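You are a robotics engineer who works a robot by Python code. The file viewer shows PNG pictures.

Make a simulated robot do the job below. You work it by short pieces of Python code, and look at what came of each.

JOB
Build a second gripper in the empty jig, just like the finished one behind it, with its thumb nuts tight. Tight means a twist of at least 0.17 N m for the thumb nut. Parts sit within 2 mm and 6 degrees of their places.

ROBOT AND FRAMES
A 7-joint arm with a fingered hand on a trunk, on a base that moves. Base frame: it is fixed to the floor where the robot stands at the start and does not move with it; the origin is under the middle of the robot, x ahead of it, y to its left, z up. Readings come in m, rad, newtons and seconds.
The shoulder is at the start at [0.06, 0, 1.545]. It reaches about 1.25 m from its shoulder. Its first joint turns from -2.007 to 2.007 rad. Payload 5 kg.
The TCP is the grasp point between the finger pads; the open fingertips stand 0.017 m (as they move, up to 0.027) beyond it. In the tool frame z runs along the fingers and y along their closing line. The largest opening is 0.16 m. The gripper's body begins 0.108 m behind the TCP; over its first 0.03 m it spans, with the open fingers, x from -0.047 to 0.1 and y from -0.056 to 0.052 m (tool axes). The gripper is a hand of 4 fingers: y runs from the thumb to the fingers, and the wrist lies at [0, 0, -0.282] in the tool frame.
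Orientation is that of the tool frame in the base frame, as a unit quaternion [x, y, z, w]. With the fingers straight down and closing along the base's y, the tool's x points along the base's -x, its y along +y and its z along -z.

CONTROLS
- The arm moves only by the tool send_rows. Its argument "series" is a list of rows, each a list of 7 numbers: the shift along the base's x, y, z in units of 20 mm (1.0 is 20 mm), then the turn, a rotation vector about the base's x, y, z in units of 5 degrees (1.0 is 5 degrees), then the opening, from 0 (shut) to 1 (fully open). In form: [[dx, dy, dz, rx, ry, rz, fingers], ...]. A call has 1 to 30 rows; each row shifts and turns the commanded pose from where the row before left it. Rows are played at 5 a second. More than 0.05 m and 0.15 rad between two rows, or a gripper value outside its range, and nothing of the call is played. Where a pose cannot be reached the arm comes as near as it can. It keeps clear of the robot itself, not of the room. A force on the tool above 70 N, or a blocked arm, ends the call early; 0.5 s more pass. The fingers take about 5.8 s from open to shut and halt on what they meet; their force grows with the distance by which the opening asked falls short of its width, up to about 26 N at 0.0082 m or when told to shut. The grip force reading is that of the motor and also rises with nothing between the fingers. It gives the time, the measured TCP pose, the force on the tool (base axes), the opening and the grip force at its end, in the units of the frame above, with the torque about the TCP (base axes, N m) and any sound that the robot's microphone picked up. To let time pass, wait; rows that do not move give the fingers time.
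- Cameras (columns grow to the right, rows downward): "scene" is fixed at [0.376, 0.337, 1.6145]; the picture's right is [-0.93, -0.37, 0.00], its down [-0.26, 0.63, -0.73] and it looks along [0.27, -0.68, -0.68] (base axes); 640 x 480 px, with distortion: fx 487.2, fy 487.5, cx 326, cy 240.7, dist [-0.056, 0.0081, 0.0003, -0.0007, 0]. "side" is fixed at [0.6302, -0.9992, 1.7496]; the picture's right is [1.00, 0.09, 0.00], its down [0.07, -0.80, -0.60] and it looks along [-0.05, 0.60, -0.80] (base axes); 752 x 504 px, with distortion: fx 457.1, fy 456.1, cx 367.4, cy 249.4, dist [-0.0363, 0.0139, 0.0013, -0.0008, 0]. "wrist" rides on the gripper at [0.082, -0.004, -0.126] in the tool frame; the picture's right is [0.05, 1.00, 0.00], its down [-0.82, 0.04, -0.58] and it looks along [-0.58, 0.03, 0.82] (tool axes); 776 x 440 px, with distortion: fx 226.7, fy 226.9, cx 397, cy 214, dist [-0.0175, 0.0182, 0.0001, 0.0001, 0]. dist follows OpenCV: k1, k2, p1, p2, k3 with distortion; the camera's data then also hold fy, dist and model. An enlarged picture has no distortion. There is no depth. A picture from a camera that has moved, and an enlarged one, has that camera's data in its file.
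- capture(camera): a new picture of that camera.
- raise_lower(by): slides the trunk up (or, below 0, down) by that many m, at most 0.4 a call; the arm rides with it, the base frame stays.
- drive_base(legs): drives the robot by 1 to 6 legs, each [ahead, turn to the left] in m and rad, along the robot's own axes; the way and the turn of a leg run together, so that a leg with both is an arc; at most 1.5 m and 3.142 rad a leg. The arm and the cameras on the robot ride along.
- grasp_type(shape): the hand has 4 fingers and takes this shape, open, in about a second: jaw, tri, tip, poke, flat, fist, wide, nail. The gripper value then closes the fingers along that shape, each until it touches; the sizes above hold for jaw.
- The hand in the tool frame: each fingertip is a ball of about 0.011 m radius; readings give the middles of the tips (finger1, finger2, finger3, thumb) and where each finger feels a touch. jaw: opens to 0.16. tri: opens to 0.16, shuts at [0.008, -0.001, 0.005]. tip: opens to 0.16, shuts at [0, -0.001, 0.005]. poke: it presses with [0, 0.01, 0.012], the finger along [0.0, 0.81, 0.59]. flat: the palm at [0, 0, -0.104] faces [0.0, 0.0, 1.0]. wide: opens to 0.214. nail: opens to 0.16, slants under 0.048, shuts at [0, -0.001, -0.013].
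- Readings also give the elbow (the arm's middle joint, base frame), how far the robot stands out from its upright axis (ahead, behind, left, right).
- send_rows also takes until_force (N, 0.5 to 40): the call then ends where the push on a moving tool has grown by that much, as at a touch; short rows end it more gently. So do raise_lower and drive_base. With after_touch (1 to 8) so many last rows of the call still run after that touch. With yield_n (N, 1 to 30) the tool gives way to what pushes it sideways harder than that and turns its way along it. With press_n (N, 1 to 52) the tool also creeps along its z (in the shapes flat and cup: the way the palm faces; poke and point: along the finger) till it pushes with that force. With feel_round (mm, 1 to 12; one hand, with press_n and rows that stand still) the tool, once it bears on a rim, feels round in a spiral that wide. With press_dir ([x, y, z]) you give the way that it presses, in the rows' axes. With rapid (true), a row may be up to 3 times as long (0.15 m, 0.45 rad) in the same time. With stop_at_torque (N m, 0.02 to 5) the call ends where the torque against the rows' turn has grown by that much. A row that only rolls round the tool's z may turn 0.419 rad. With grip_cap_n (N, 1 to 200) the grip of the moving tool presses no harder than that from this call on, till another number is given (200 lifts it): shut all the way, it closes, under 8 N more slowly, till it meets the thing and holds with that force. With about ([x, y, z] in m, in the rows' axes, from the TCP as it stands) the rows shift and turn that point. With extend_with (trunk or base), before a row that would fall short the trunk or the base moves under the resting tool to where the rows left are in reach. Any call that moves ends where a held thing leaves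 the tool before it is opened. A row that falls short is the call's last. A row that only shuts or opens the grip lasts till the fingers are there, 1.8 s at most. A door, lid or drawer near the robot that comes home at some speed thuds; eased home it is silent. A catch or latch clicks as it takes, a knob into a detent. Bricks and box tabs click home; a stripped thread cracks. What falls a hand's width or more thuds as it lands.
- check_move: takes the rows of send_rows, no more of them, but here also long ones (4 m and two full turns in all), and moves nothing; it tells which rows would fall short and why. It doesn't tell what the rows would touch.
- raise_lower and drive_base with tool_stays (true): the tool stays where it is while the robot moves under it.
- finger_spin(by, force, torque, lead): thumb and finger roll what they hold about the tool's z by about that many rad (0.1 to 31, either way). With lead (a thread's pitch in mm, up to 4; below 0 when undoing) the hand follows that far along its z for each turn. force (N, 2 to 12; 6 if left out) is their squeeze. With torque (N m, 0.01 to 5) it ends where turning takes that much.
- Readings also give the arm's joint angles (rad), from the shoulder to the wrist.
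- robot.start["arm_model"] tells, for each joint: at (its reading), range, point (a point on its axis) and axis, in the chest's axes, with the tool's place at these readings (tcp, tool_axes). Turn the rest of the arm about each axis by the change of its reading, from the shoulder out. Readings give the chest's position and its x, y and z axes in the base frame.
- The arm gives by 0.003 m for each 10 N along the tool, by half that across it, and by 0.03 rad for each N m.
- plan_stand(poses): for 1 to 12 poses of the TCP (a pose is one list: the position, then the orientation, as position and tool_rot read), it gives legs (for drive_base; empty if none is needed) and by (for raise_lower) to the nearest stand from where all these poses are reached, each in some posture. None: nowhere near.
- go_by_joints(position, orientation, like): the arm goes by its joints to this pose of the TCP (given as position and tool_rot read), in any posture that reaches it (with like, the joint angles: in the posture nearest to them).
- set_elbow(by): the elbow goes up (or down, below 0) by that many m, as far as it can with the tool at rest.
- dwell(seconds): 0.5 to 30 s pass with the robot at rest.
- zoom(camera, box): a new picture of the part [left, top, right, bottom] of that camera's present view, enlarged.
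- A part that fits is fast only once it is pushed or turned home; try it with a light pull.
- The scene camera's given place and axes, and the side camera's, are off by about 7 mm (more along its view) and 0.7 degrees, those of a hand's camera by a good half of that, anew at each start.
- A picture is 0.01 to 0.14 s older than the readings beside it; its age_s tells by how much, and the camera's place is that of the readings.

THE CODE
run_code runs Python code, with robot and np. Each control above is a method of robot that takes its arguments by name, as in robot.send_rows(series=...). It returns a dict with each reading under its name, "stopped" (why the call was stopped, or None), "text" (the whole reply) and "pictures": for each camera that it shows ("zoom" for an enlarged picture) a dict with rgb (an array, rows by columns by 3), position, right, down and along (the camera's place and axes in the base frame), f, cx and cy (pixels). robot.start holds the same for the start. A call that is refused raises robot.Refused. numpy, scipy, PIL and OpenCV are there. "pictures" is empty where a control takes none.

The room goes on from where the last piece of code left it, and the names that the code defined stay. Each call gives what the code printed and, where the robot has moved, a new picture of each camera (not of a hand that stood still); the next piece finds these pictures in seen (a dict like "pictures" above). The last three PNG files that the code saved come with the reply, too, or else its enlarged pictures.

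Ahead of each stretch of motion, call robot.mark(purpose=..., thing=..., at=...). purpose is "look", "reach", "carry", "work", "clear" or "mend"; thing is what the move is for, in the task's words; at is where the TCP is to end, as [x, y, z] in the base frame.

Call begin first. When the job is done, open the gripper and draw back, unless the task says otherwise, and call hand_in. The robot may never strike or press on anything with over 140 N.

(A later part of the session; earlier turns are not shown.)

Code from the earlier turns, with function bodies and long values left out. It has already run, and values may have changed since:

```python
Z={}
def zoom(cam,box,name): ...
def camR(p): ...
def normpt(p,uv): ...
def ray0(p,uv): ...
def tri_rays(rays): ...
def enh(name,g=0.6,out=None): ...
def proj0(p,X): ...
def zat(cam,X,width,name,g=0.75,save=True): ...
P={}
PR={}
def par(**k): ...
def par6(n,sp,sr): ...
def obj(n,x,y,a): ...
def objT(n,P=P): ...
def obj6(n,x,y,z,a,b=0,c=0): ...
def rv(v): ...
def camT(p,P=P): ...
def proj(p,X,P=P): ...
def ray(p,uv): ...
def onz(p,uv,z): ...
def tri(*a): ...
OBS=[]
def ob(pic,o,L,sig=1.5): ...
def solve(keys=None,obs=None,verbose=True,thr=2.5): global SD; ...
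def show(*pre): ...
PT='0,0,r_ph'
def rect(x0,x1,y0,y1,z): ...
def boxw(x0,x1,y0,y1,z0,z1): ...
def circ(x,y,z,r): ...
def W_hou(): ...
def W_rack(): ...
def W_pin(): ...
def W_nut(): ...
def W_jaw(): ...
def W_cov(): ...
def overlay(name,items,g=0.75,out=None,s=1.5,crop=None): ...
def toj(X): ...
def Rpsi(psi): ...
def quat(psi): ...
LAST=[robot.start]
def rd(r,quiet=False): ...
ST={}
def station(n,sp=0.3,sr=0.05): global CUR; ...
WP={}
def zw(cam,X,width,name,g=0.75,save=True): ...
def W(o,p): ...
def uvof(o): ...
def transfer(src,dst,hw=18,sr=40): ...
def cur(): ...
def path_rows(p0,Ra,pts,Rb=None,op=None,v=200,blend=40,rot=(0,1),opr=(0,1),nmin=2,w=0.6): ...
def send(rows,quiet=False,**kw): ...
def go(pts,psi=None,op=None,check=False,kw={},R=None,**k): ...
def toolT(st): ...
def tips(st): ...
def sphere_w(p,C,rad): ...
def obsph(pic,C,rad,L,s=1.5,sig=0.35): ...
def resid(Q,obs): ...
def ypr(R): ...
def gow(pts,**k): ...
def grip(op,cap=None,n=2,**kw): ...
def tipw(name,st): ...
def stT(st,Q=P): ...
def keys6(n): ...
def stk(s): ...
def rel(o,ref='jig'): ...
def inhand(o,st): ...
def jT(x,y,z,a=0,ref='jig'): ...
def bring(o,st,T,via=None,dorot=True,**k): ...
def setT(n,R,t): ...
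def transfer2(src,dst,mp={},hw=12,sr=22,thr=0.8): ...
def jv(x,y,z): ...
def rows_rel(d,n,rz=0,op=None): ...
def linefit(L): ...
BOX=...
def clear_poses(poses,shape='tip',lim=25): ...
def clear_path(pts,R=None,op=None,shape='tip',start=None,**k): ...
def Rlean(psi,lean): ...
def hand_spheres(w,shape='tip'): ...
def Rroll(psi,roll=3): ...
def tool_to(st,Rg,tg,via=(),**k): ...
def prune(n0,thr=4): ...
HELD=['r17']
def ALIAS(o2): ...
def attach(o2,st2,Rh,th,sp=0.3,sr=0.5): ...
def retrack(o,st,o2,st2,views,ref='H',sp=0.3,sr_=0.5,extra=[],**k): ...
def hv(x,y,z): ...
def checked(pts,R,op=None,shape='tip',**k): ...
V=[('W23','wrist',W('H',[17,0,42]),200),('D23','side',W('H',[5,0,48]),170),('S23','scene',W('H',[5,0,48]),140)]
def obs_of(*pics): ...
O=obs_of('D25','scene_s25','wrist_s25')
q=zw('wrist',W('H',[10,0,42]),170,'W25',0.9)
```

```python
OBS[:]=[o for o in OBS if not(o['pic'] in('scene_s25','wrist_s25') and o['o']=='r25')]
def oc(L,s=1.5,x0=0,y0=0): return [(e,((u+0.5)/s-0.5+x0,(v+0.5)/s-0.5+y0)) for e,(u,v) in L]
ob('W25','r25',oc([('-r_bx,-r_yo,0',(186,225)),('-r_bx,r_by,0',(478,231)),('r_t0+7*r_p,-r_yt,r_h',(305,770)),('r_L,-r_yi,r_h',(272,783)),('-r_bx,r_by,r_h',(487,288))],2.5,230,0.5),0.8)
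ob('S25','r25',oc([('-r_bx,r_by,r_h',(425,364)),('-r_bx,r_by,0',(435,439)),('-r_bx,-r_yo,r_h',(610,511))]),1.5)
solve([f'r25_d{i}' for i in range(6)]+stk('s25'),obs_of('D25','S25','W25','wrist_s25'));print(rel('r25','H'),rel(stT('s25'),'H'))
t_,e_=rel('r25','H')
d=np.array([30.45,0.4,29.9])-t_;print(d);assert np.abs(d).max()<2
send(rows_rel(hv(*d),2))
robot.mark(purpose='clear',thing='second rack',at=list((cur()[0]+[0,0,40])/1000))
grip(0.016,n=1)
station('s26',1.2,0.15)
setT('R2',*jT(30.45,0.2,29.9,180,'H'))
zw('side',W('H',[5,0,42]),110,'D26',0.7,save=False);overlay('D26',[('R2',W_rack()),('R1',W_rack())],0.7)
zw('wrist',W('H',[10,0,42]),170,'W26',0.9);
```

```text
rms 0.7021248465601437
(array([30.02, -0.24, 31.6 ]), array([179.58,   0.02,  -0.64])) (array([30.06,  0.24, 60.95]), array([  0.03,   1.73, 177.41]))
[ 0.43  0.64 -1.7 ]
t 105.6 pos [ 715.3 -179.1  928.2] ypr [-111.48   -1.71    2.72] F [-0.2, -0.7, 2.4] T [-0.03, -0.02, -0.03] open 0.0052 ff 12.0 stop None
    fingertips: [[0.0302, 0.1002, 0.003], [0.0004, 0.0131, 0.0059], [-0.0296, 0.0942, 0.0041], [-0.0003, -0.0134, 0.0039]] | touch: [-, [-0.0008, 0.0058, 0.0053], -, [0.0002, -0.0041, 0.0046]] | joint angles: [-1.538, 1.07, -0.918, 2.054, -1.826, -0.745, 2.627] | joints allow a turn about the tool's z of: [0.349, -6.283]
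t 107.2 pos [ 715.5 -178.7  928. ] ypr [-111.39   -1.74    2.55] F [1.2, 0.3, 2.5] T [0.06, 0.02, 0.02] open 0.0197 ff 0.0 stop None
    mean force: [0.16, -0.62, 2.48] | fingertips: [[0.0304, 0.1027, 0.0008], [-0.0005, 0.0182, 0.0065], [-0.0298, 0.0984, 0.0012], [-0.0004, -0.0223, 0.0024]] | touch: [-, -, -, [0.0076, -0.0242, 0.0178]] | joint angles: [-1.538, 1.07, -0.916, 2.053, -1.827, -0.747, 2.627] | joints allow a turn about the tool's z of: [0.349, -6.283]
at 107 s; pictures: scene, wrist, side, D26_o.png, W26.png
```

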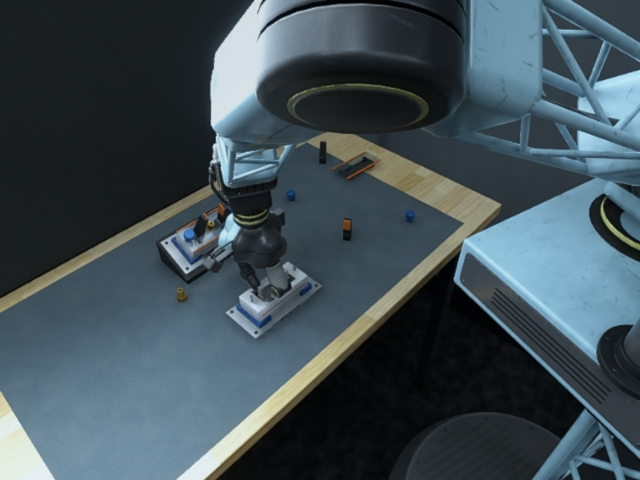

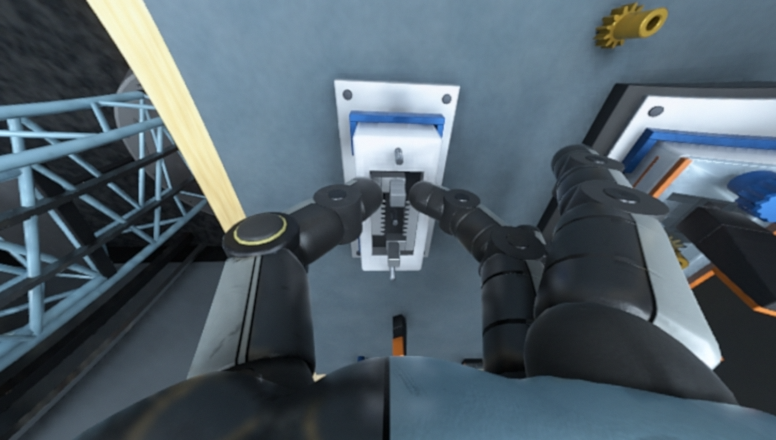

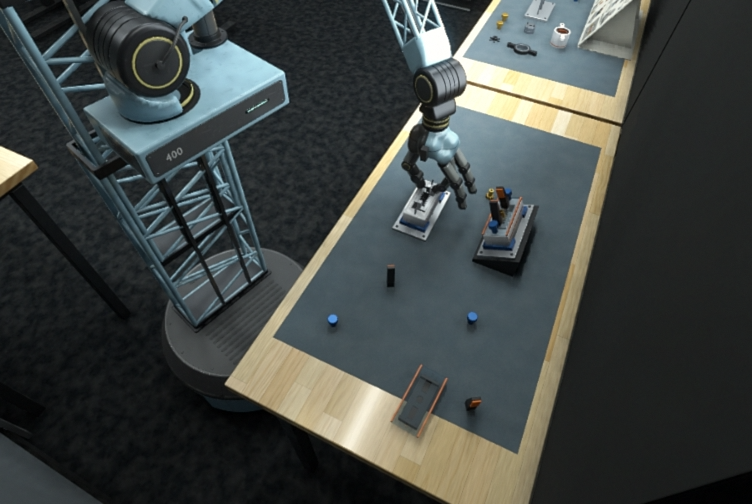

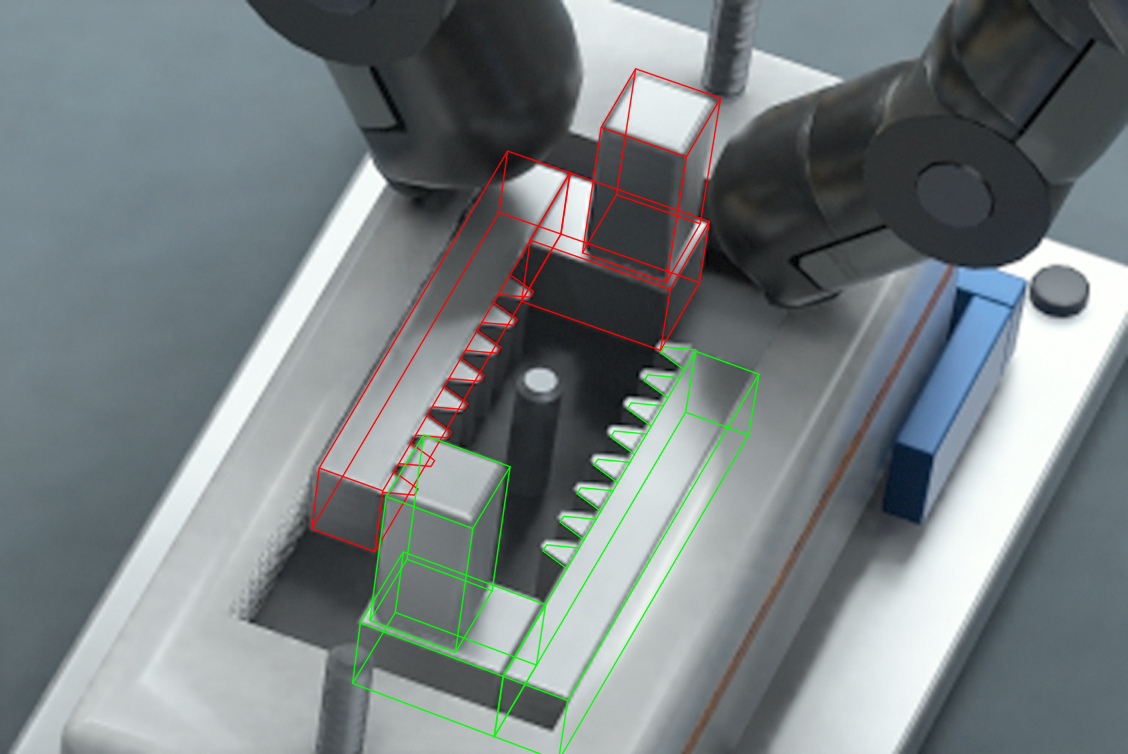

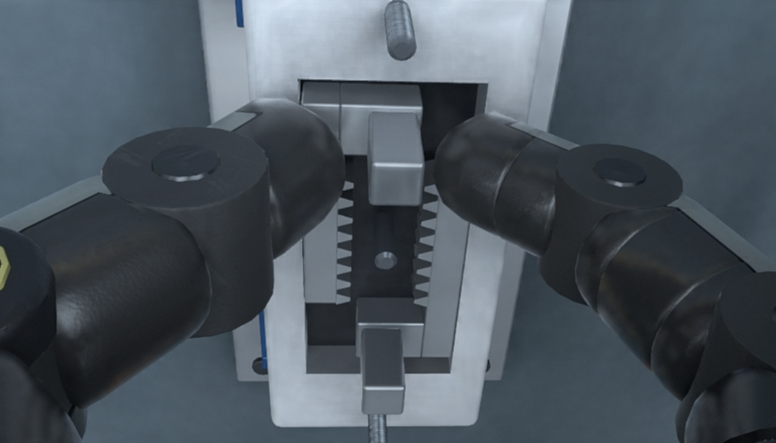

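```python
par(p_th=9.6,p_r=10.5);PR['p_th']=(9.6,0.3);PR['p_r']=(10.5,0.15)
def obteeth(pic,o,L,z='p_th',sig=1.5):
    zz=eval(z,{},P)
    for uv in L:
        c=[np.linalg.norm(proj(Z[pic],W(o,[P['p_r']*np.cos(k*np.pi/6),P['p_r']*np.sin(k*np.pi/6),zz]))[0]-uv) for k in range(12)];k=int(np.argmin(c))
        ob(pic,o,[(f'p_r*{np.cos(k*np.pi/6):.5f},p_r*{np.sin(k*np.pi/6):.5f},{z}',uv)],sig)
L=[(433,114),(472,121),(492,149),(381,129),(333,165),(304,209),(299,247),(320,272)]
c=W('pin',[0,0,9.6]);an=[np.degrees(np.arctan2(*(onz('pW2',uv,c[2])-c)[[1,0]]))%30 for uv in L];print(np.round(an,1))
PR.pop('pin_a');P['pin_a']=float(np.median(an))
obteeth('pW2','pin',L)
obteeth('e2','pin',[(200+u/3,120+v/3) for u,v in [(465,255),(498,312),(486,379),(428,441),(342,481),(250,485),(177,451),(143,396)]])
solve(['pin_a','pin_x','pin_y','p_h','p_th','p_r'],[o for o in OBS if o['o']=='pin']);show('pin','p_')
BOX['post2']=('R2',(-5,5,-5,5,0,30))
want=(P['H_a']-3.7-P['pin_a'])%30   # the turn of the hand, modulo 30
print(want,[P['H_a']-180-(want+30*k) for k in (-3,-2,-1,0)])
```

```text
[ 9.3 10.9 10.8  9.8 11.  12.  10.5  9.6]
rms 0.5121078456470748
pin_x=881.88(0.10)  pin_y=-142.41(0.05)  pin_a=10.39(0.37)
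p_h=27.61(0.18)  p_th=9.56(0.11)  p_r=10.36(0.05)
24.27996776469405 [-45.910754849848985, -75.91075484984898, -105.91075484984898, -135.91075484984898]
at 107 s; pictures: none, as the robot has not moved
```

```python
Rg=Rroll(-75.9);a=W('pin',[0,0,0]);p,_=cur()
robot.mark(purpose='reach',thing='pinion',at=list((a+[0,0,27.5])/1000))
pts=[p+[0,0,45],W('jig',[125,-30,112]),a+[0,0,90],a+[0,0,48]]
clear_poses([(a+[0,0,27.5],Rg,24)])
checked(pts,Rg,0.026,blend=30,v=150,rot=(0.15,0.7))
station('s27',1.2,0.15)
zw('wrist',W('pin',[0,0,22]),110,'pW27',0.8)
zw('side',W('H',[0,0,45]),150,'D27',1.0)
zw('scene',W('H',[0,0,45]),120,'S27',0.9);
```

```text
{'table': (9.2, 'thumb'), 'pin': (1.7, 'thumb')}
{'finjaws': (9.1, 'spare'), 'housing': (2.2, 'thumb'), 'stud2': (16.2, 'thumb'), 'pin': (8.5, 'thumb'), 'post2': (2.7, 'finger')}
t 110.2 pos [ 880.9 -143.4  907.5] ypr [-76.27  -0.23   3.24] F [0.4, 0.3, 0.4] T [0.01, 0.03, -0.01] open 0.0248 ff 0.0 stop None
    fingertips: [[0.0307, 0.1235, -0.0145], [0.0, 0.0227, 0.0062], [-0.0302, 0.1253, -0.0155], [-0.0003, -0.0247, 0.0041]] | joint angles: [-1.354, 1.197, -0.848, 1.592, -1.988, -0.857, 2.29] | joints allow a turn about the tool's z of: [0.698, -5.76]
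    err [-0.98 -0.99 -0.36]
at 110 s; pictures: scene, wrist, side, pW27.png, D27.png, S27.png
```

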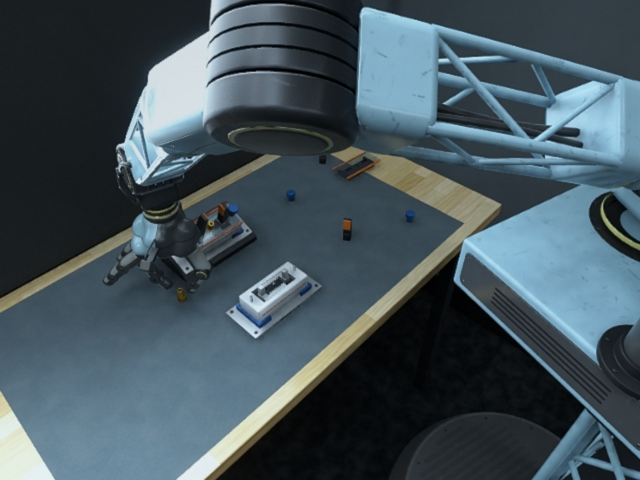

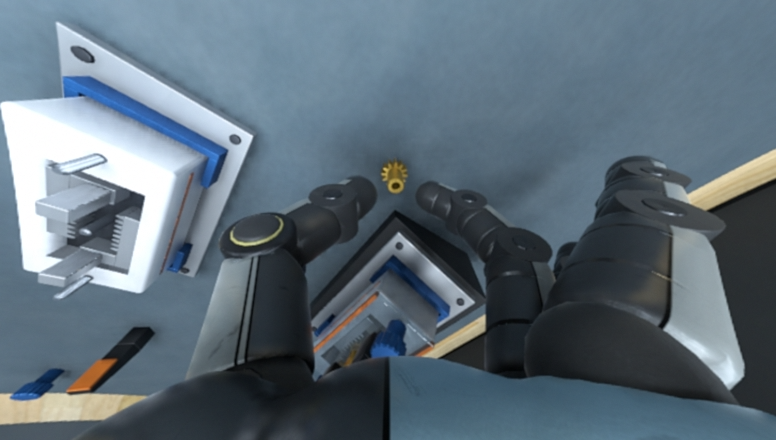

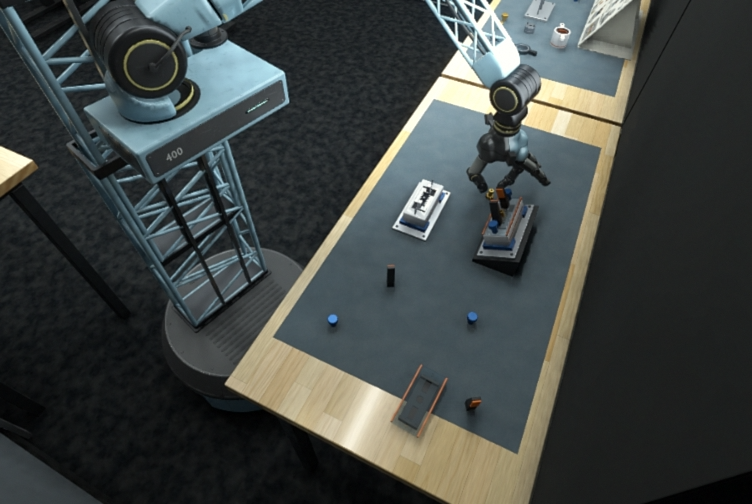

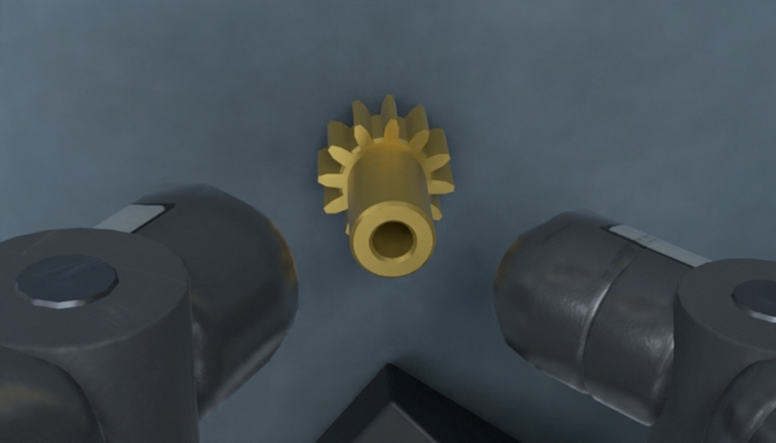

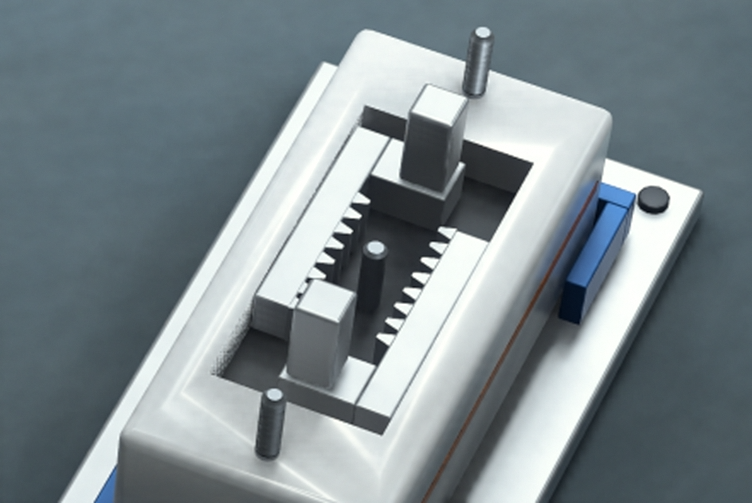

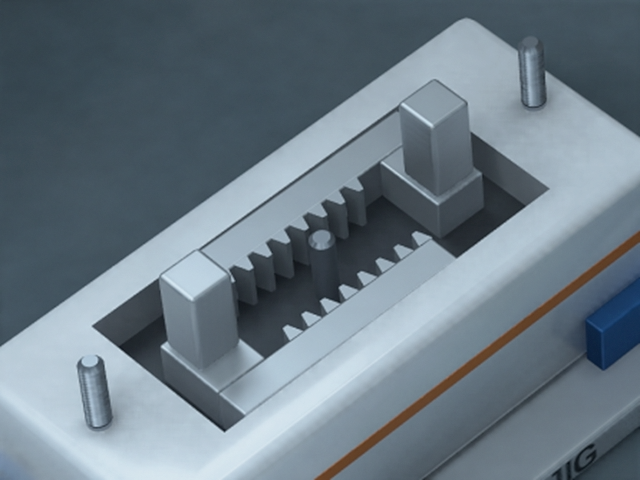

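```python
n0=len(OBS)
ob('D27','H',[('-h_st,0,h_sz',(274.5,394.5)),('h_st,0,h_sz',(483,32)),('0,0,h_pz',(375,247.5)),('h_px,h_py,h_z',(365,105)),('h_px,-h_py,h_z',(534,163)),('-h_px,-h_py,h_z',(383,435))],1.0)
ob('D27','R1',[(PT,(325.5,300.5)),('r_L,-r_yi,r_h',(457,229)),('-r_bx,-r_yi,r_h',(355,405)),('r_bx,-r_yi,r_h',(377,366)),('r_t0,-r_yt,r_h',(378,335.5)),('r_t0+7*r_p,-r_yt,r_h',(439.5,229.5))],1.0)
ob('D27','R2',[(PT,(439,105)),('r_L,-r_yo,r_h',(253,295)),('-r_bx,-r_yi,r_h',(391,138)),('r_bx,-r_yi,r_h',(369,175)),('r_t0,-r_yt,r_h',(369.5,201.5)),('r_t0+5*r_p,-r_yt,r_h',(324.5,277))],1.0)
ob('S27','H',[('-h_st,0,h_sz',(530,42)),('h_st,0,h_sz',(89,361)),('0,0,h_pz',(321,237)),('-h_px,h_py,h_z',(550,188)),('h_px,h_py,h_z',(224,432)),('h_px,-h_py,h_z',(92,327))],1.0)
ob('S27','R1',[(PT,(433,101.5)),('r_bx,-r_yi,r_h',(379,162)),('-r_bx,r_by,r_h',(483,173)),('r_bx,r_by,0',(440,240))],1.0)
ob('S27','R2',[(PT,(194.5,275)),('r_L,-r_yo,r_h',(456,259)),('-r_bx,-r_yi,r_h',(218,393)),('r_bx,-r_yi,r_h',(264,357)),('-r_bx,r_by,r_h',(160,346)),('r_t0,-r_yt,r_h',(285,326)),('r_t0+7*r_p,-r_yt,r_h',(414,232))],1.0)
P['R2_b']=P['R2_c']=0.0
solve([a+'_'+b for a in('R1','R2','H') for b in 'xyza'],OBS[n0:]);print(rel('R1','H'),rel('R2','H'),rel('H'))
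n0=len(OBS)
ob('pW27','pin',[('0,0,p_h',(393,241))],1.0)
solve(stk('s27'),OBS[n0:],verbose=False)
obteeth('pW27','pin',[(391.5,119),(357.5,126),(329.5,148),(318.5,179),(325.5,210),(426,132),(449,156),(454,189)],sig=1.0)
obteeth('pW27','pin',[(389.5,94.5),(355,101.5),(421,107)],z='0',sig=1.0)
solve(stk('s27'),OBS[n0:]);print(stT('s27')[1]-cur()[0],ypr(stT('s27')[0]))
gp=W('pin',[0,0,22.5])-Rg@np.array([0,0.3,5.])
tool_to('s27',Rg,gp,via=[(0,0,8)],op=0.021,v=40)
station('s28',1.2,0.15)
for i in range(6): P[f's28_{i}']=P[f's27_{i}']
zw('wrist',W('pin',[0,0,18]),110,'pW28',0.8)
zw('scene',W('pin',[0,0,20]),90,'pS28',0.7);
```

```text
rms 0.7788761662689266
  out S27 R1 0,0,r_ph [0.3101 2.5095]
(array([-30.29,   0.04,  29.79]), array([-0.72,  0.  ,  0.  ])) (array([30.06, -0.31, 29.79]), array([179.24,   0.  ,   0.  ])) (array([-0.09,  0.54,  7.98]), array([0.04, 0.  , 0.  ]))
rms 0.6095167109439513
[ 0.4084  1.1259 -0.696 ] [-76.3233  -0.0731   3.2609]
t 111.5 pos [ 881.2 -143.7  886.4] ypr [-75.79  -0.24   3.24] F [0.3, 0.1, 0.4] T [-0.04, 0.02, 0.01] open 0.0214 ff 0.1 stop None
    fingertips: [[0.0306, 0.1238, -0.0148], [0.0004, 0.0216, 0.0059], [-0.0301, 0.1229, -0.0132], [0.0001, -0.0245, 0.0044]] | joint angles: [-1.342, 1.222, -0.829, 1.583, -1.967, -0.838, 2.269] | joints allow a turn about the tool's z of: [0.698, -5.76]
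    err [ 0.28 -0.03 -1.64]
at 112 s; pictures: scene, wrist, side, pW28.png, pS28.png
```

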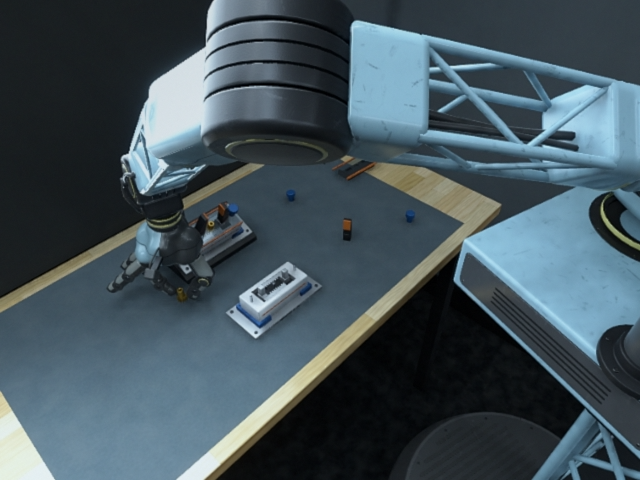

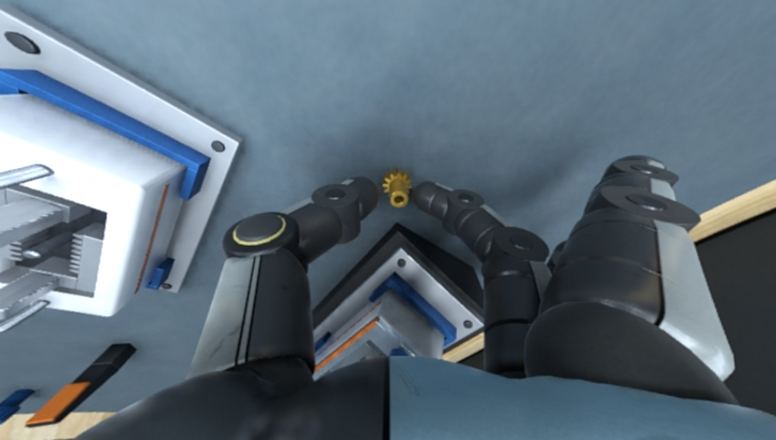

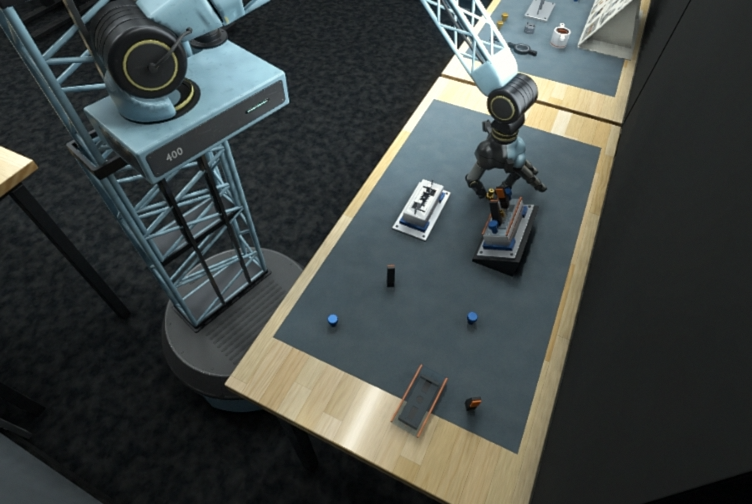

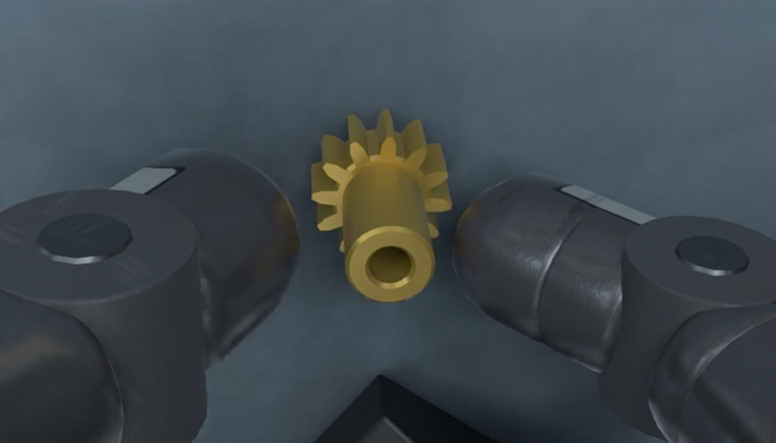

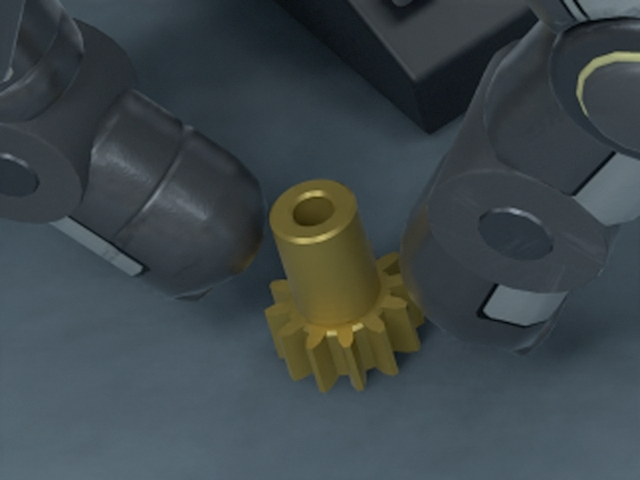

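```python
n0=len(OBS)
ob('pW28','pin',[('0,0,p_h',(390,265.5))],1.0)
solve(stk('s28'),OBS[n0:],verbose=False)
obteeth('pW28','pin',[(389,137),(353.5,144),(325,166),(313.5,196.5),(320,227.5),(424,148),(447,174),(451.5,205)],sig=1.0)
obteeth('pW28','pin',[(386,109.5),(351,115.5),(418,120)],z='0',sig=1.0)
ft=np.array(ST['s28']['fingertips'])*1000
obsph('pS28',ft[1]*[0,1,1],'t_rf',[(266,215),(256,255),(228,279),(250,170)],s=1,sig=0.5)
obsph('pS28',ft[3]*[0,1,1],'t_rt',[(400,255),(412,300),(450,338)],s=1,sig=0.5)
solve(stk('s28'),OBS[n0:]);R,t=stT('s28');print((W('pin',[0,0,22.5])-t)@R)
```

```text
rms 0.732073576565224
[0.7345 1.1462 4.4684]
at 112 s; pictures: none, as the robot has not moved
```

```python
R,t=stT('s28')
send(rows_rel(R@np.array([0.7,1.0,0]),1,op=0.017),quiet=True)
grip(0.0,cap=10)
assert 0.004<LAST[0]['opening']<0.013
del BOX['pin']
tg=W('H',[0,0,46+6+27])
robot.mark(purpose='carry',thing='pinion',at=list(W('H',[0,0,60])/1000))
p,_=cur();pts=[p+[0,0,85],W('jig',[110,-15,118]),tg+[0,0,30],tg]
Rg=Rroll(P['H_a']-180+1.5)
checked(pts,Rg,blend=28,v=140,rot=(0.3,0.75),w=0.7)
station('s29',1.2,0.15)
Rh,th=inhand('pin','s28');th=th-[0.7,1.0,0];Rt,tt=stT('s29');setT('p29',Rt@Rh,tt+Rt@th);print(rel('p29','H'))
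zw('wrist',W('H',[5,0,48]),200,'W29',0.8)
zw('side',W('H',[0,0,55]),100,'D29',0.7)
zw('scene',W('H',[0,0,55]),90,'S29',0.7);
```

```text
t 113.8 pos [ 880.9 -143.1  887.4] ypr [-75.79  -0.24   3.24] F [-0.1, -0.3, 0.5] T [0.01, 0.03, 0.04] open 0.0076 ff 10.0 stop None
    mean force: [-0.13, 0.07, 0.29] | fingertips: [[0.0303, 0.1049, 0.0], [0.0001, 0.0129, 0.0057], [-0.0301, 0.1063, -0.0011], [-0.0007, -0.0166, 0.004]] | touch: [-, [0.0001, 0.005, 0.0051], -, [0.0005, -0.0072, 0.0049]] | joint angles: [-1.344, 1.223, -0.829, 1.58, -1.969, -0.84, 2.272] | joints allow a turn about the tool's z of: [0.698, -5.76]
{'table': (9.8, 'thumb'), 'finjaws': (9.9, 'spare'), 'housing': (21.3, 'thumb'), 'post1': (16.9, 'thumb'), 'post2': (17.4, 'thumb')}
t 117.4 pos [ 707.5 -206.9  946.8] ypr [-109.64   -0.17    2.83] F [-0.5, -0.1, -0.2] T [-0.01, 0.02, -0.02] open 0.0076 ff 10.1 stop None
    fingertips: [[0.0298, 0.0948, 0.0052], [0.0001, 0.0129, 0.0057], [-0.0299, 0.0937, 0.005], [-0.0007, -0.0166, 0.004]] | touch: [-, [0.0007, 0.0047, 0.0055], -, [-0.0009, -0.0069, 0.0046]] | joint angles: [-1.499, 1.025, -0.934, 2.103, -1.801, -0.752, 2.498] | joints allow a turn about the tool's z of: [0.524, -6.283]
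    err [ 2.93  0.55 -0.05]
(array([ 2.31, -1.77, 49.98]), array([-92.03,   0.33,   0.  ]))
at 117 s; pictures: scene, wrist, side, W29.png, D29.png, S29.png
```

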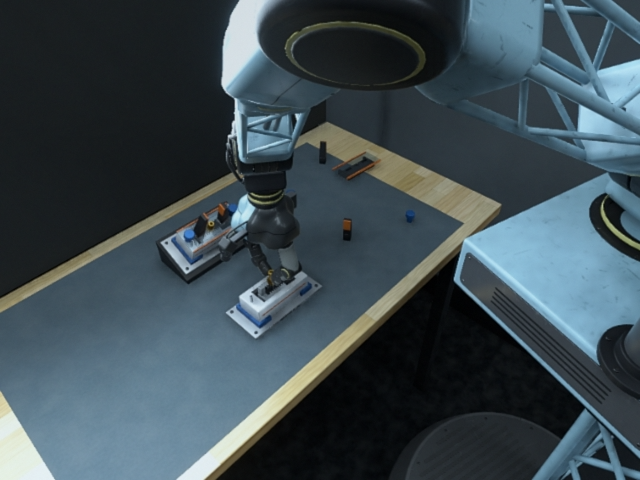

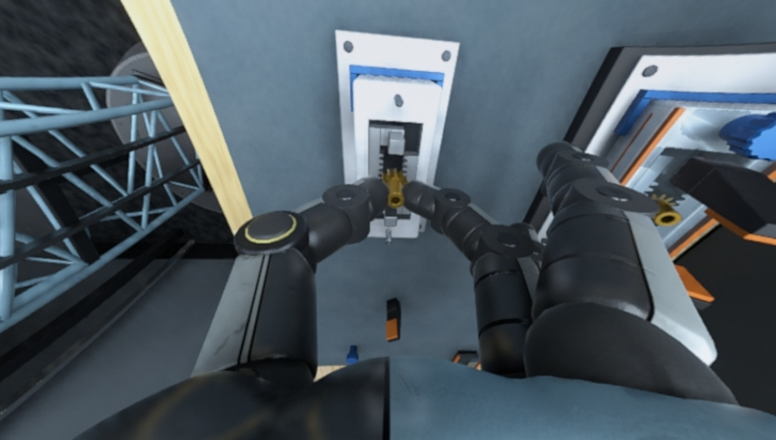

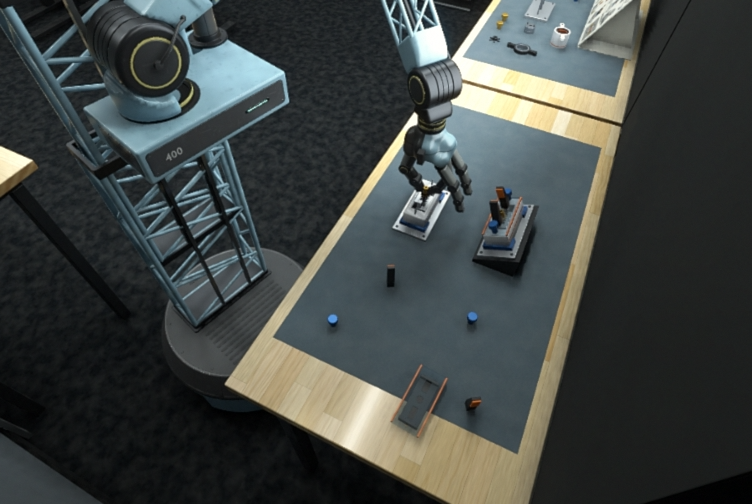

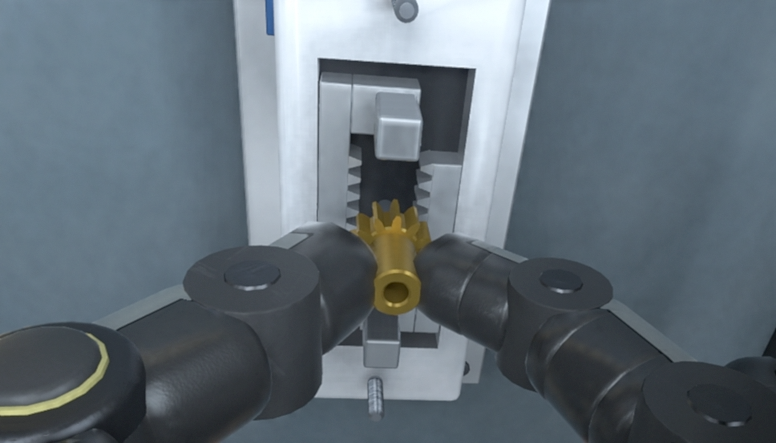

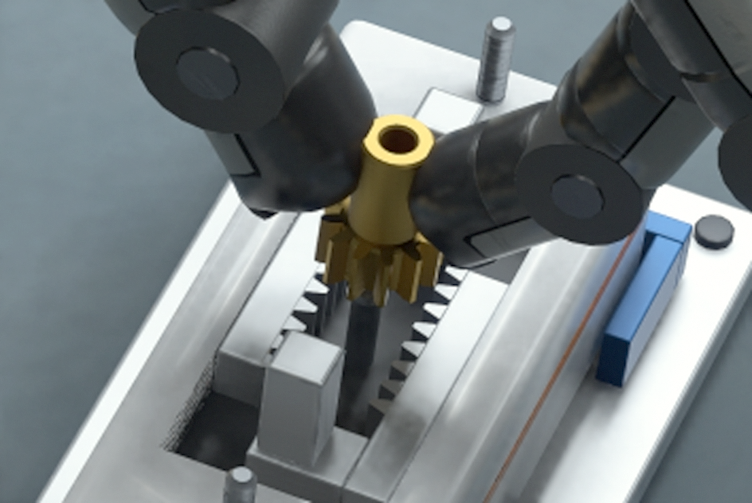

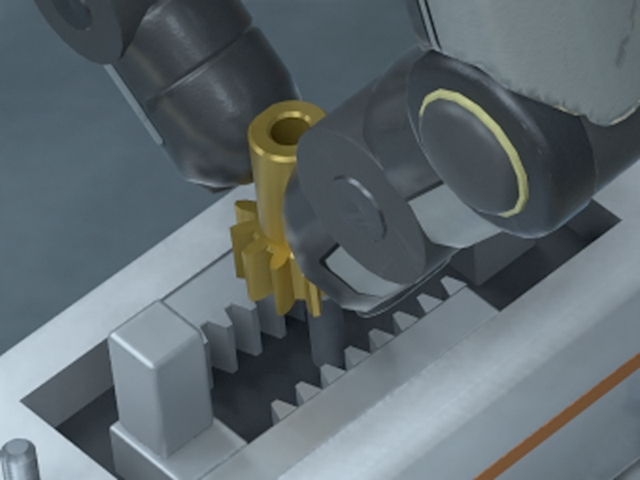

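```python
def W_pin():
    L=[circ(0,0,P['p_h'],6),circ(0,0,P['p_h'],3)]
    for k in range(12):
        a=np.radians(30*k);u=np.array([np.cos(a),np.sin(a),0]);r=P['p_r']
        L.append(np.array([7.5*u+[0,0,9.6],r*u+[0,0,9.6],r*u]))
    return L
n0=len(OBS)
ob('W29','H',[('h_st,0,h_sz',(406.5,10.5)),('h_px,h_py,h_z',(318,58)),('h_px,-h_py,h_z',(476,68)),('-h_px,-h_py,h_z',(437.5,348.5)),('-h_st,0,h_sz',(376,415.5))],0.8)
ob('W29','R2',[(PT,(399,140))],0.8);ob('W29','R1',[(PT,(381.5,354))],0.8)
ob('W29','p29',[('0,0,p_h',(397,293))],0.8);ob('D29','p29',[('0,0,p_h',(398.5,138.5))],1.0);ob('S29','p29',[('0,0,p_h',(289.5,129.5))],1.0)
for q in 'abc': PR['p29_'+q]=(P['p29_'+q],3)
solve(keys6('p29')+stk('s29'),OBS[n0:]);print(rel('p29','H'))
zw('wrist',W('p29',[0,0,12]),65,'W29b',0.7)
overlay('D29',[('p29',W_pin())],0.55,s=4,crop=(290,100,470,330));overlay('S29',[('p29',W_pin())],0.6,s=4,crop=(200,90,380,340))
```

```text
rms 0.6674067136366715
(array([ 2.15, -0.51, 51.6 ]), array([-92.03,   0.33,   0.  ]))
at 117 s; pictures: W29b.png, D29_o.png, S29_o.png
```

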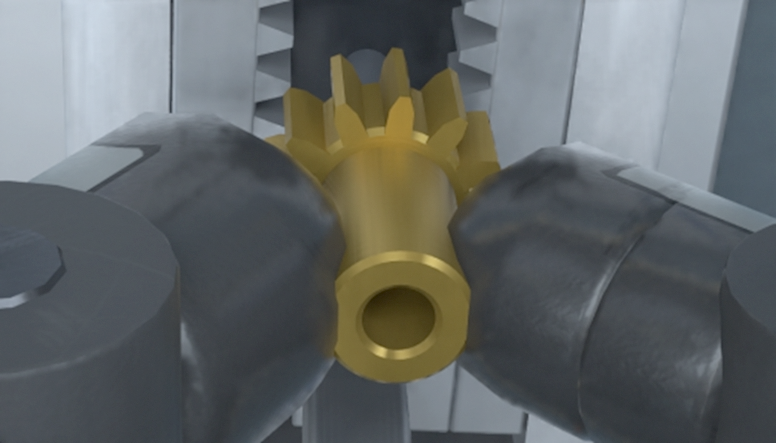

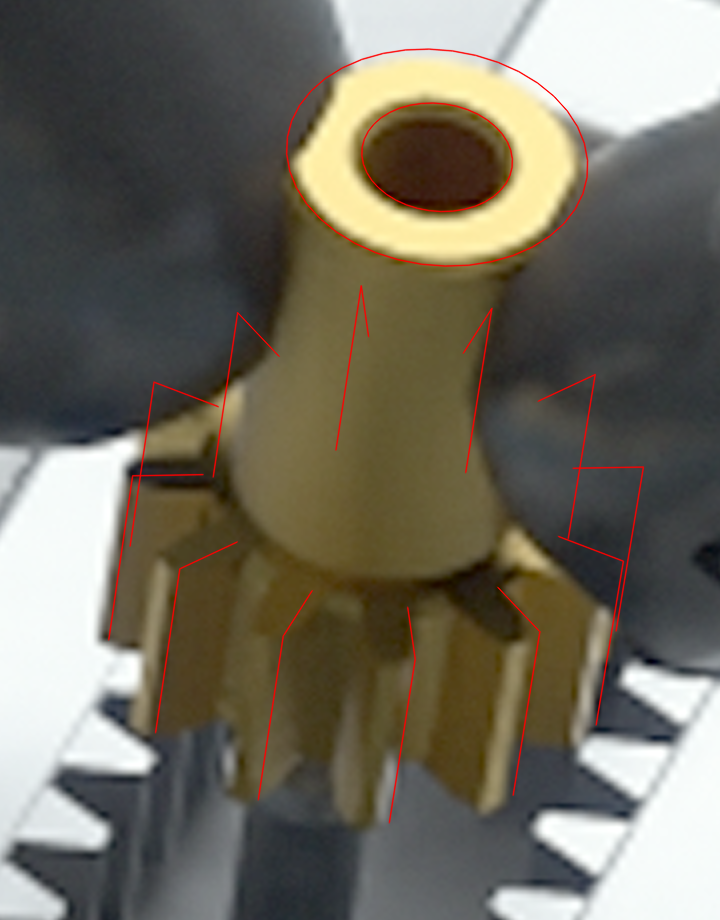

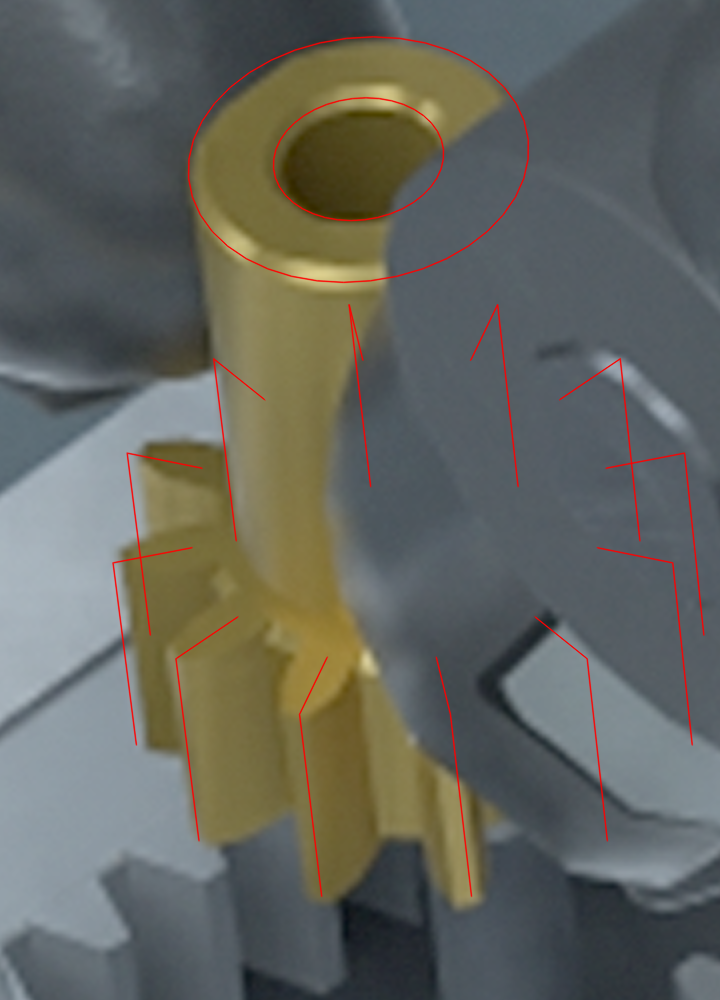

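```python
def cv_(L,s,x0,y0): return [((u+0.5)/s-0.5+x0,(v+0.5)/s-0.5+y0) for u,v in L]
ob('W29b','p29',[('0,0,p_h',(400,322.5))],1.5)
obteeth('W29b','p29',[(404,98),(341,105),(463,120),(289,139)],sig=1.5)
obteeth('W29b','p29',[(396,49),(336.5,55.5),(452,70),(286,90),(487,114)],z='0',sig=1.5)
obteeth('D29','p29',cv_([(128,472),(163,563),(398,655),(523,637)],4,290,100),sig=1.2)
obteeth('D29','p29',cv_([(103,638),(140,730),(370,822),(492,810),(580,745)],4,290,100),z='0',sig=1.2)
obteeth('S29','p29',cv_([(142,448),(122,553),(173,652),(292,713)],4,200,90),sig=1.2)
obteeth('S29','p29',cv_([(198,838),(315,900),(465,908)],4,200,90),z='0',sig=1.2)
solve(keys6('p29')+stk('s29'),OBS[n0:]);print(rel('p29','H'));show('p29')
```

```text
rms 0.7333750668613573
(array([ 1.99, -0.24, 51.43]), array([-94.99,   0.98,  -0.13]))
p29_x=705.52(0.05)  p29_y=-205.69(0.08)  p29_z=919.28(0.07)  p29_a=-26.32(0.24)  p29_b=0.98(0.21)  p29_c=-0.13(0.26)
at 117 s; pictures: none, as the robot has not moved
```

```python
HELD[:]=['p29']
bring('p29','s29',jT(0,0,47.0,-91.8,'H'),v=12,nmin=3)
V=[('W29','wrist',W('H',[8,0,48]),200),('D29','side',W('H',[0,0,55]),100),('S29','scene',W('H',[0,0,55]),90)]
def track_top(o,st,o2,st2,V,keep,**k):
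    "track only the marks that are safe to match"
    hid=[x for x in OBS if x['pic'] in [v[0] for v in V] and x['o']==o and x['e'] not in keep]
    OBS[:]=[x for x in OBS if not any(x is h for h in hid)]
    retrack(o,st,o2,st2,V,**k)
track_top('p29','s29','p30','s30',V,['0,0,p_h'],sp=0.15,sr_=0.2,hw=20,sr=16,thr=0.7)
overlay('side_s30',[('p30',W_pin()),('H',W_hou())],0.55,s=3,crop=(250,100,490,400));overlay('scene_s30',[('p30',W_pin()),('H',W_hou())],0.6,s=3,crop=(180,90,420,390))
```

```text
shift [-1.37 -1.58 -4.41] turn [-0.29 -0.94  3.19]
t 118.6 pos [ 704.8 -209.   942.2] ypr [-106.51   -0.06    4.1 ] F [0.0, -0.4, -0.7] T [0.0, 0.0, 0.0] open 0.0076 ff 10.1 stop None
    fingertips: [[0.0298, 0.0948, 0.0052], [0.0001, 0.0129, 0.0057], [-0.0299, 0.0937, 0.005], [-0.0007, -0.0166, 0.004]] | touch: [-, [-0.0004, 0.005, 0.0048], -, [-0.0002, -0.0063, 0.0038]] | joint angles: [-1.489, 1.016, -0.915, 2.122, -1.759, -0.719, 2.398] | joints allow a turn about the tool's z of: [0.524, -6.283]
    err [-1.33 -0.52 -0.19]
  wrist_s30 8 [-1.8601  6.9505]
  side_s30 1 [3.1888 6.0863]
  scene_s30 1 [-5.148  12.0298]
pruned 0
rms 0.7450723392842883
p30 (array([-0.71,  0.44, 47.15]), array([-91.86,  -0.03,   0.26])) slip [-0.01 -0.08 -0.   -0.01  0.   -0.  ] 
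 tool (array([-0.73, -0.25, 73.88]), array([  4.77,  -0.01, 176.01])) off [-0.26  0.78 -0.48]
at 119 s; pictures: scene, wrist, side, side_s30_o.png, scene_s30_o.png
```

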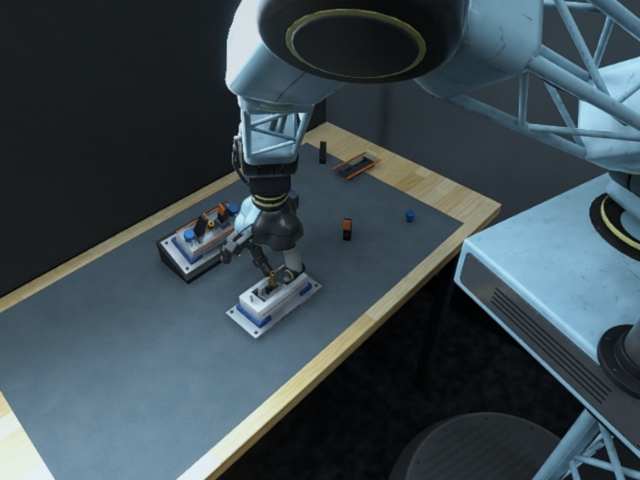

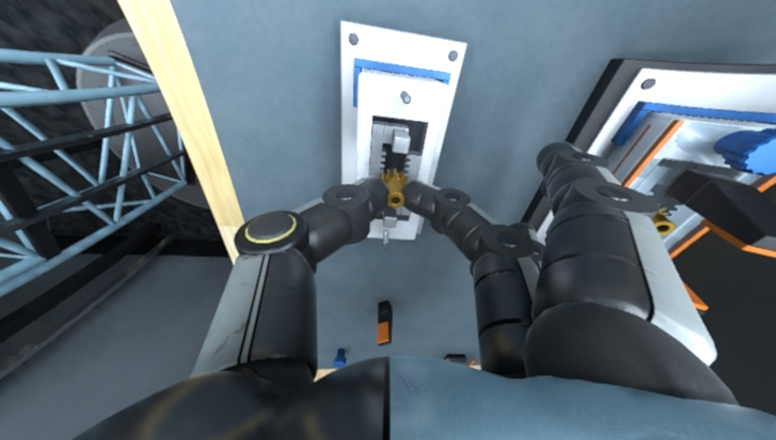

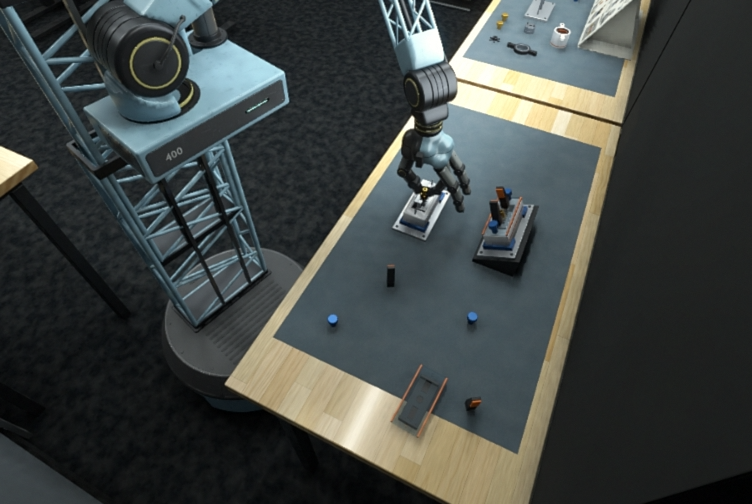

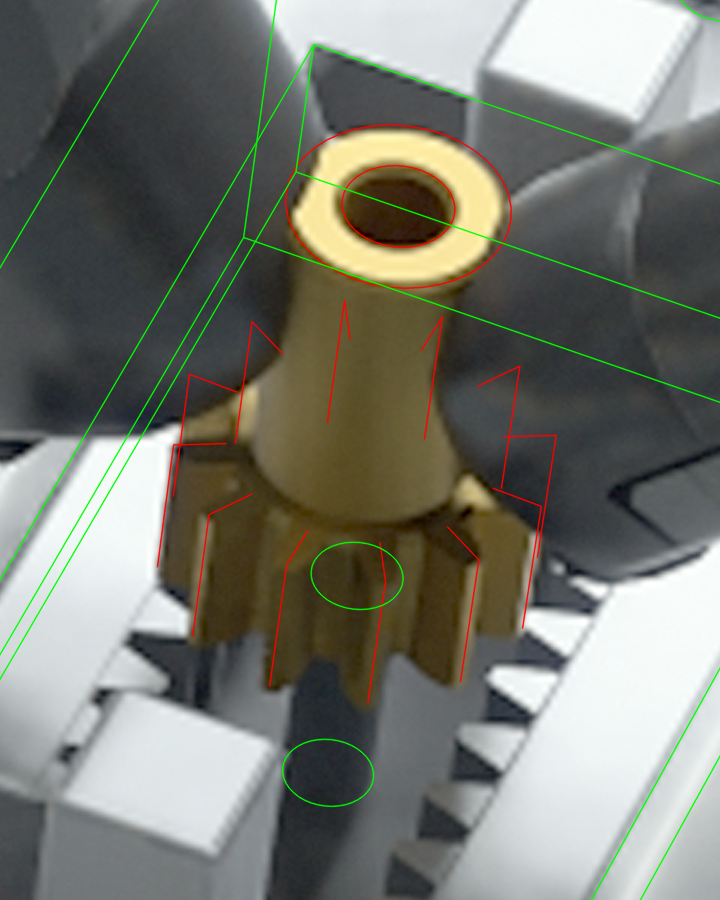

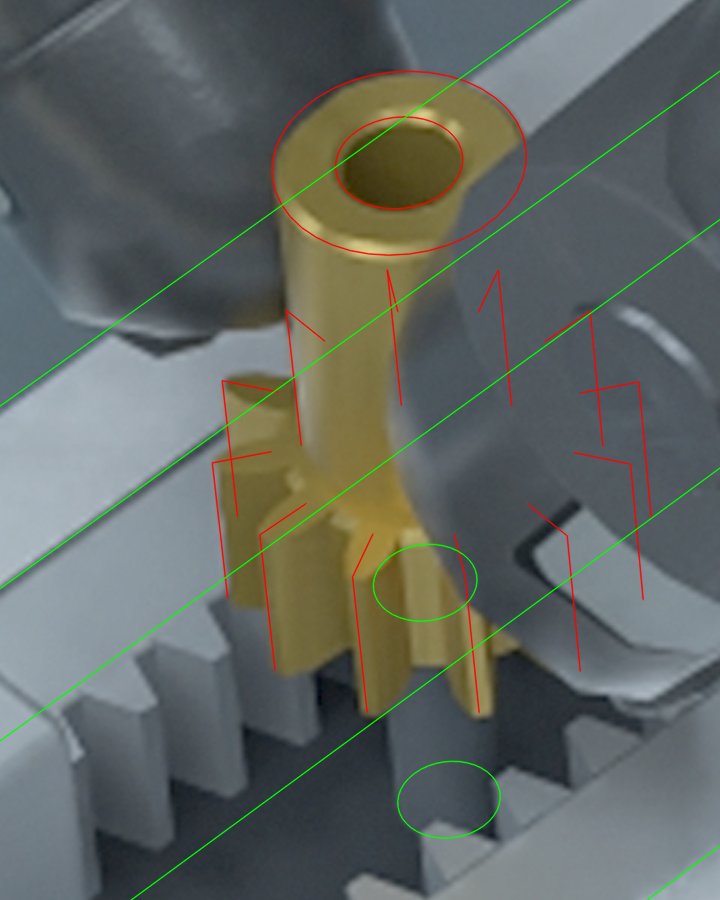

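```python
r=send(rows_rel(hv(0.7,-0.45,-0.3),2)+rows_rel([0,0,-12.0],8),until_force=3.5)
track_top('p29','s29','p31','s31',V,['0,0,p_h'],sp=0.5,sr_=1,hw=20,sr=18,thr=0.7)
overlay('side_s31',[('p31',W_pin())],0.55,s=3,crop=(250,140,490,440));enh('wrist_s31',0.8)
```

```text
t 120.9 pos [ 704.1 -207.5  928.2] ypr [-106.51   -0.06    4.1 ] F [0.6, 0.2, 0.2] T [-0.01, -0.01, -0.03] open 0.0076 ff 10.6 stop None
    fingertips: [[0.0298, 0.0948, 0.0052], [0.0001, 0.0129, 0.0057], [-0.0299, 0.0937, 0.005], [-0.0007, -0.0166, 0.004]] | touch: [-, [-0.0005, 0.0048, 0.0059], -, [-0.0001, -0.0055, 0.0042]] | joint angles: [-1.478, 1.033, -0.895, 2.117, -1.733, -0.709, 2.382] | joints allow a turn about the tool's z of: [0.524, -6.283]
  wrist_s31 8 [0.9334 6.0969]
  side_s31 1 [-0.322  -4.8765]
  scene_s31 1 [-4.2961  8.389 ]
pruned 1
rms 0.5373976072938278
p31 (array([-0.13,  0.58, 35.53]), array([-91.86,   0.01,   0.4 ])) slip [ 0.02 -0.07 -0.21 -0.02 -0.01  0.  ] 
 tool (array([-0.24, -0.14, 62.05]), array([  4.77,  -0.16, 176.04])) off [ 0.51 -0.23  1.7 ]
at 121 s; pictures: scene, wrist, side, side_s31_o.png, wrist_s31.png
```

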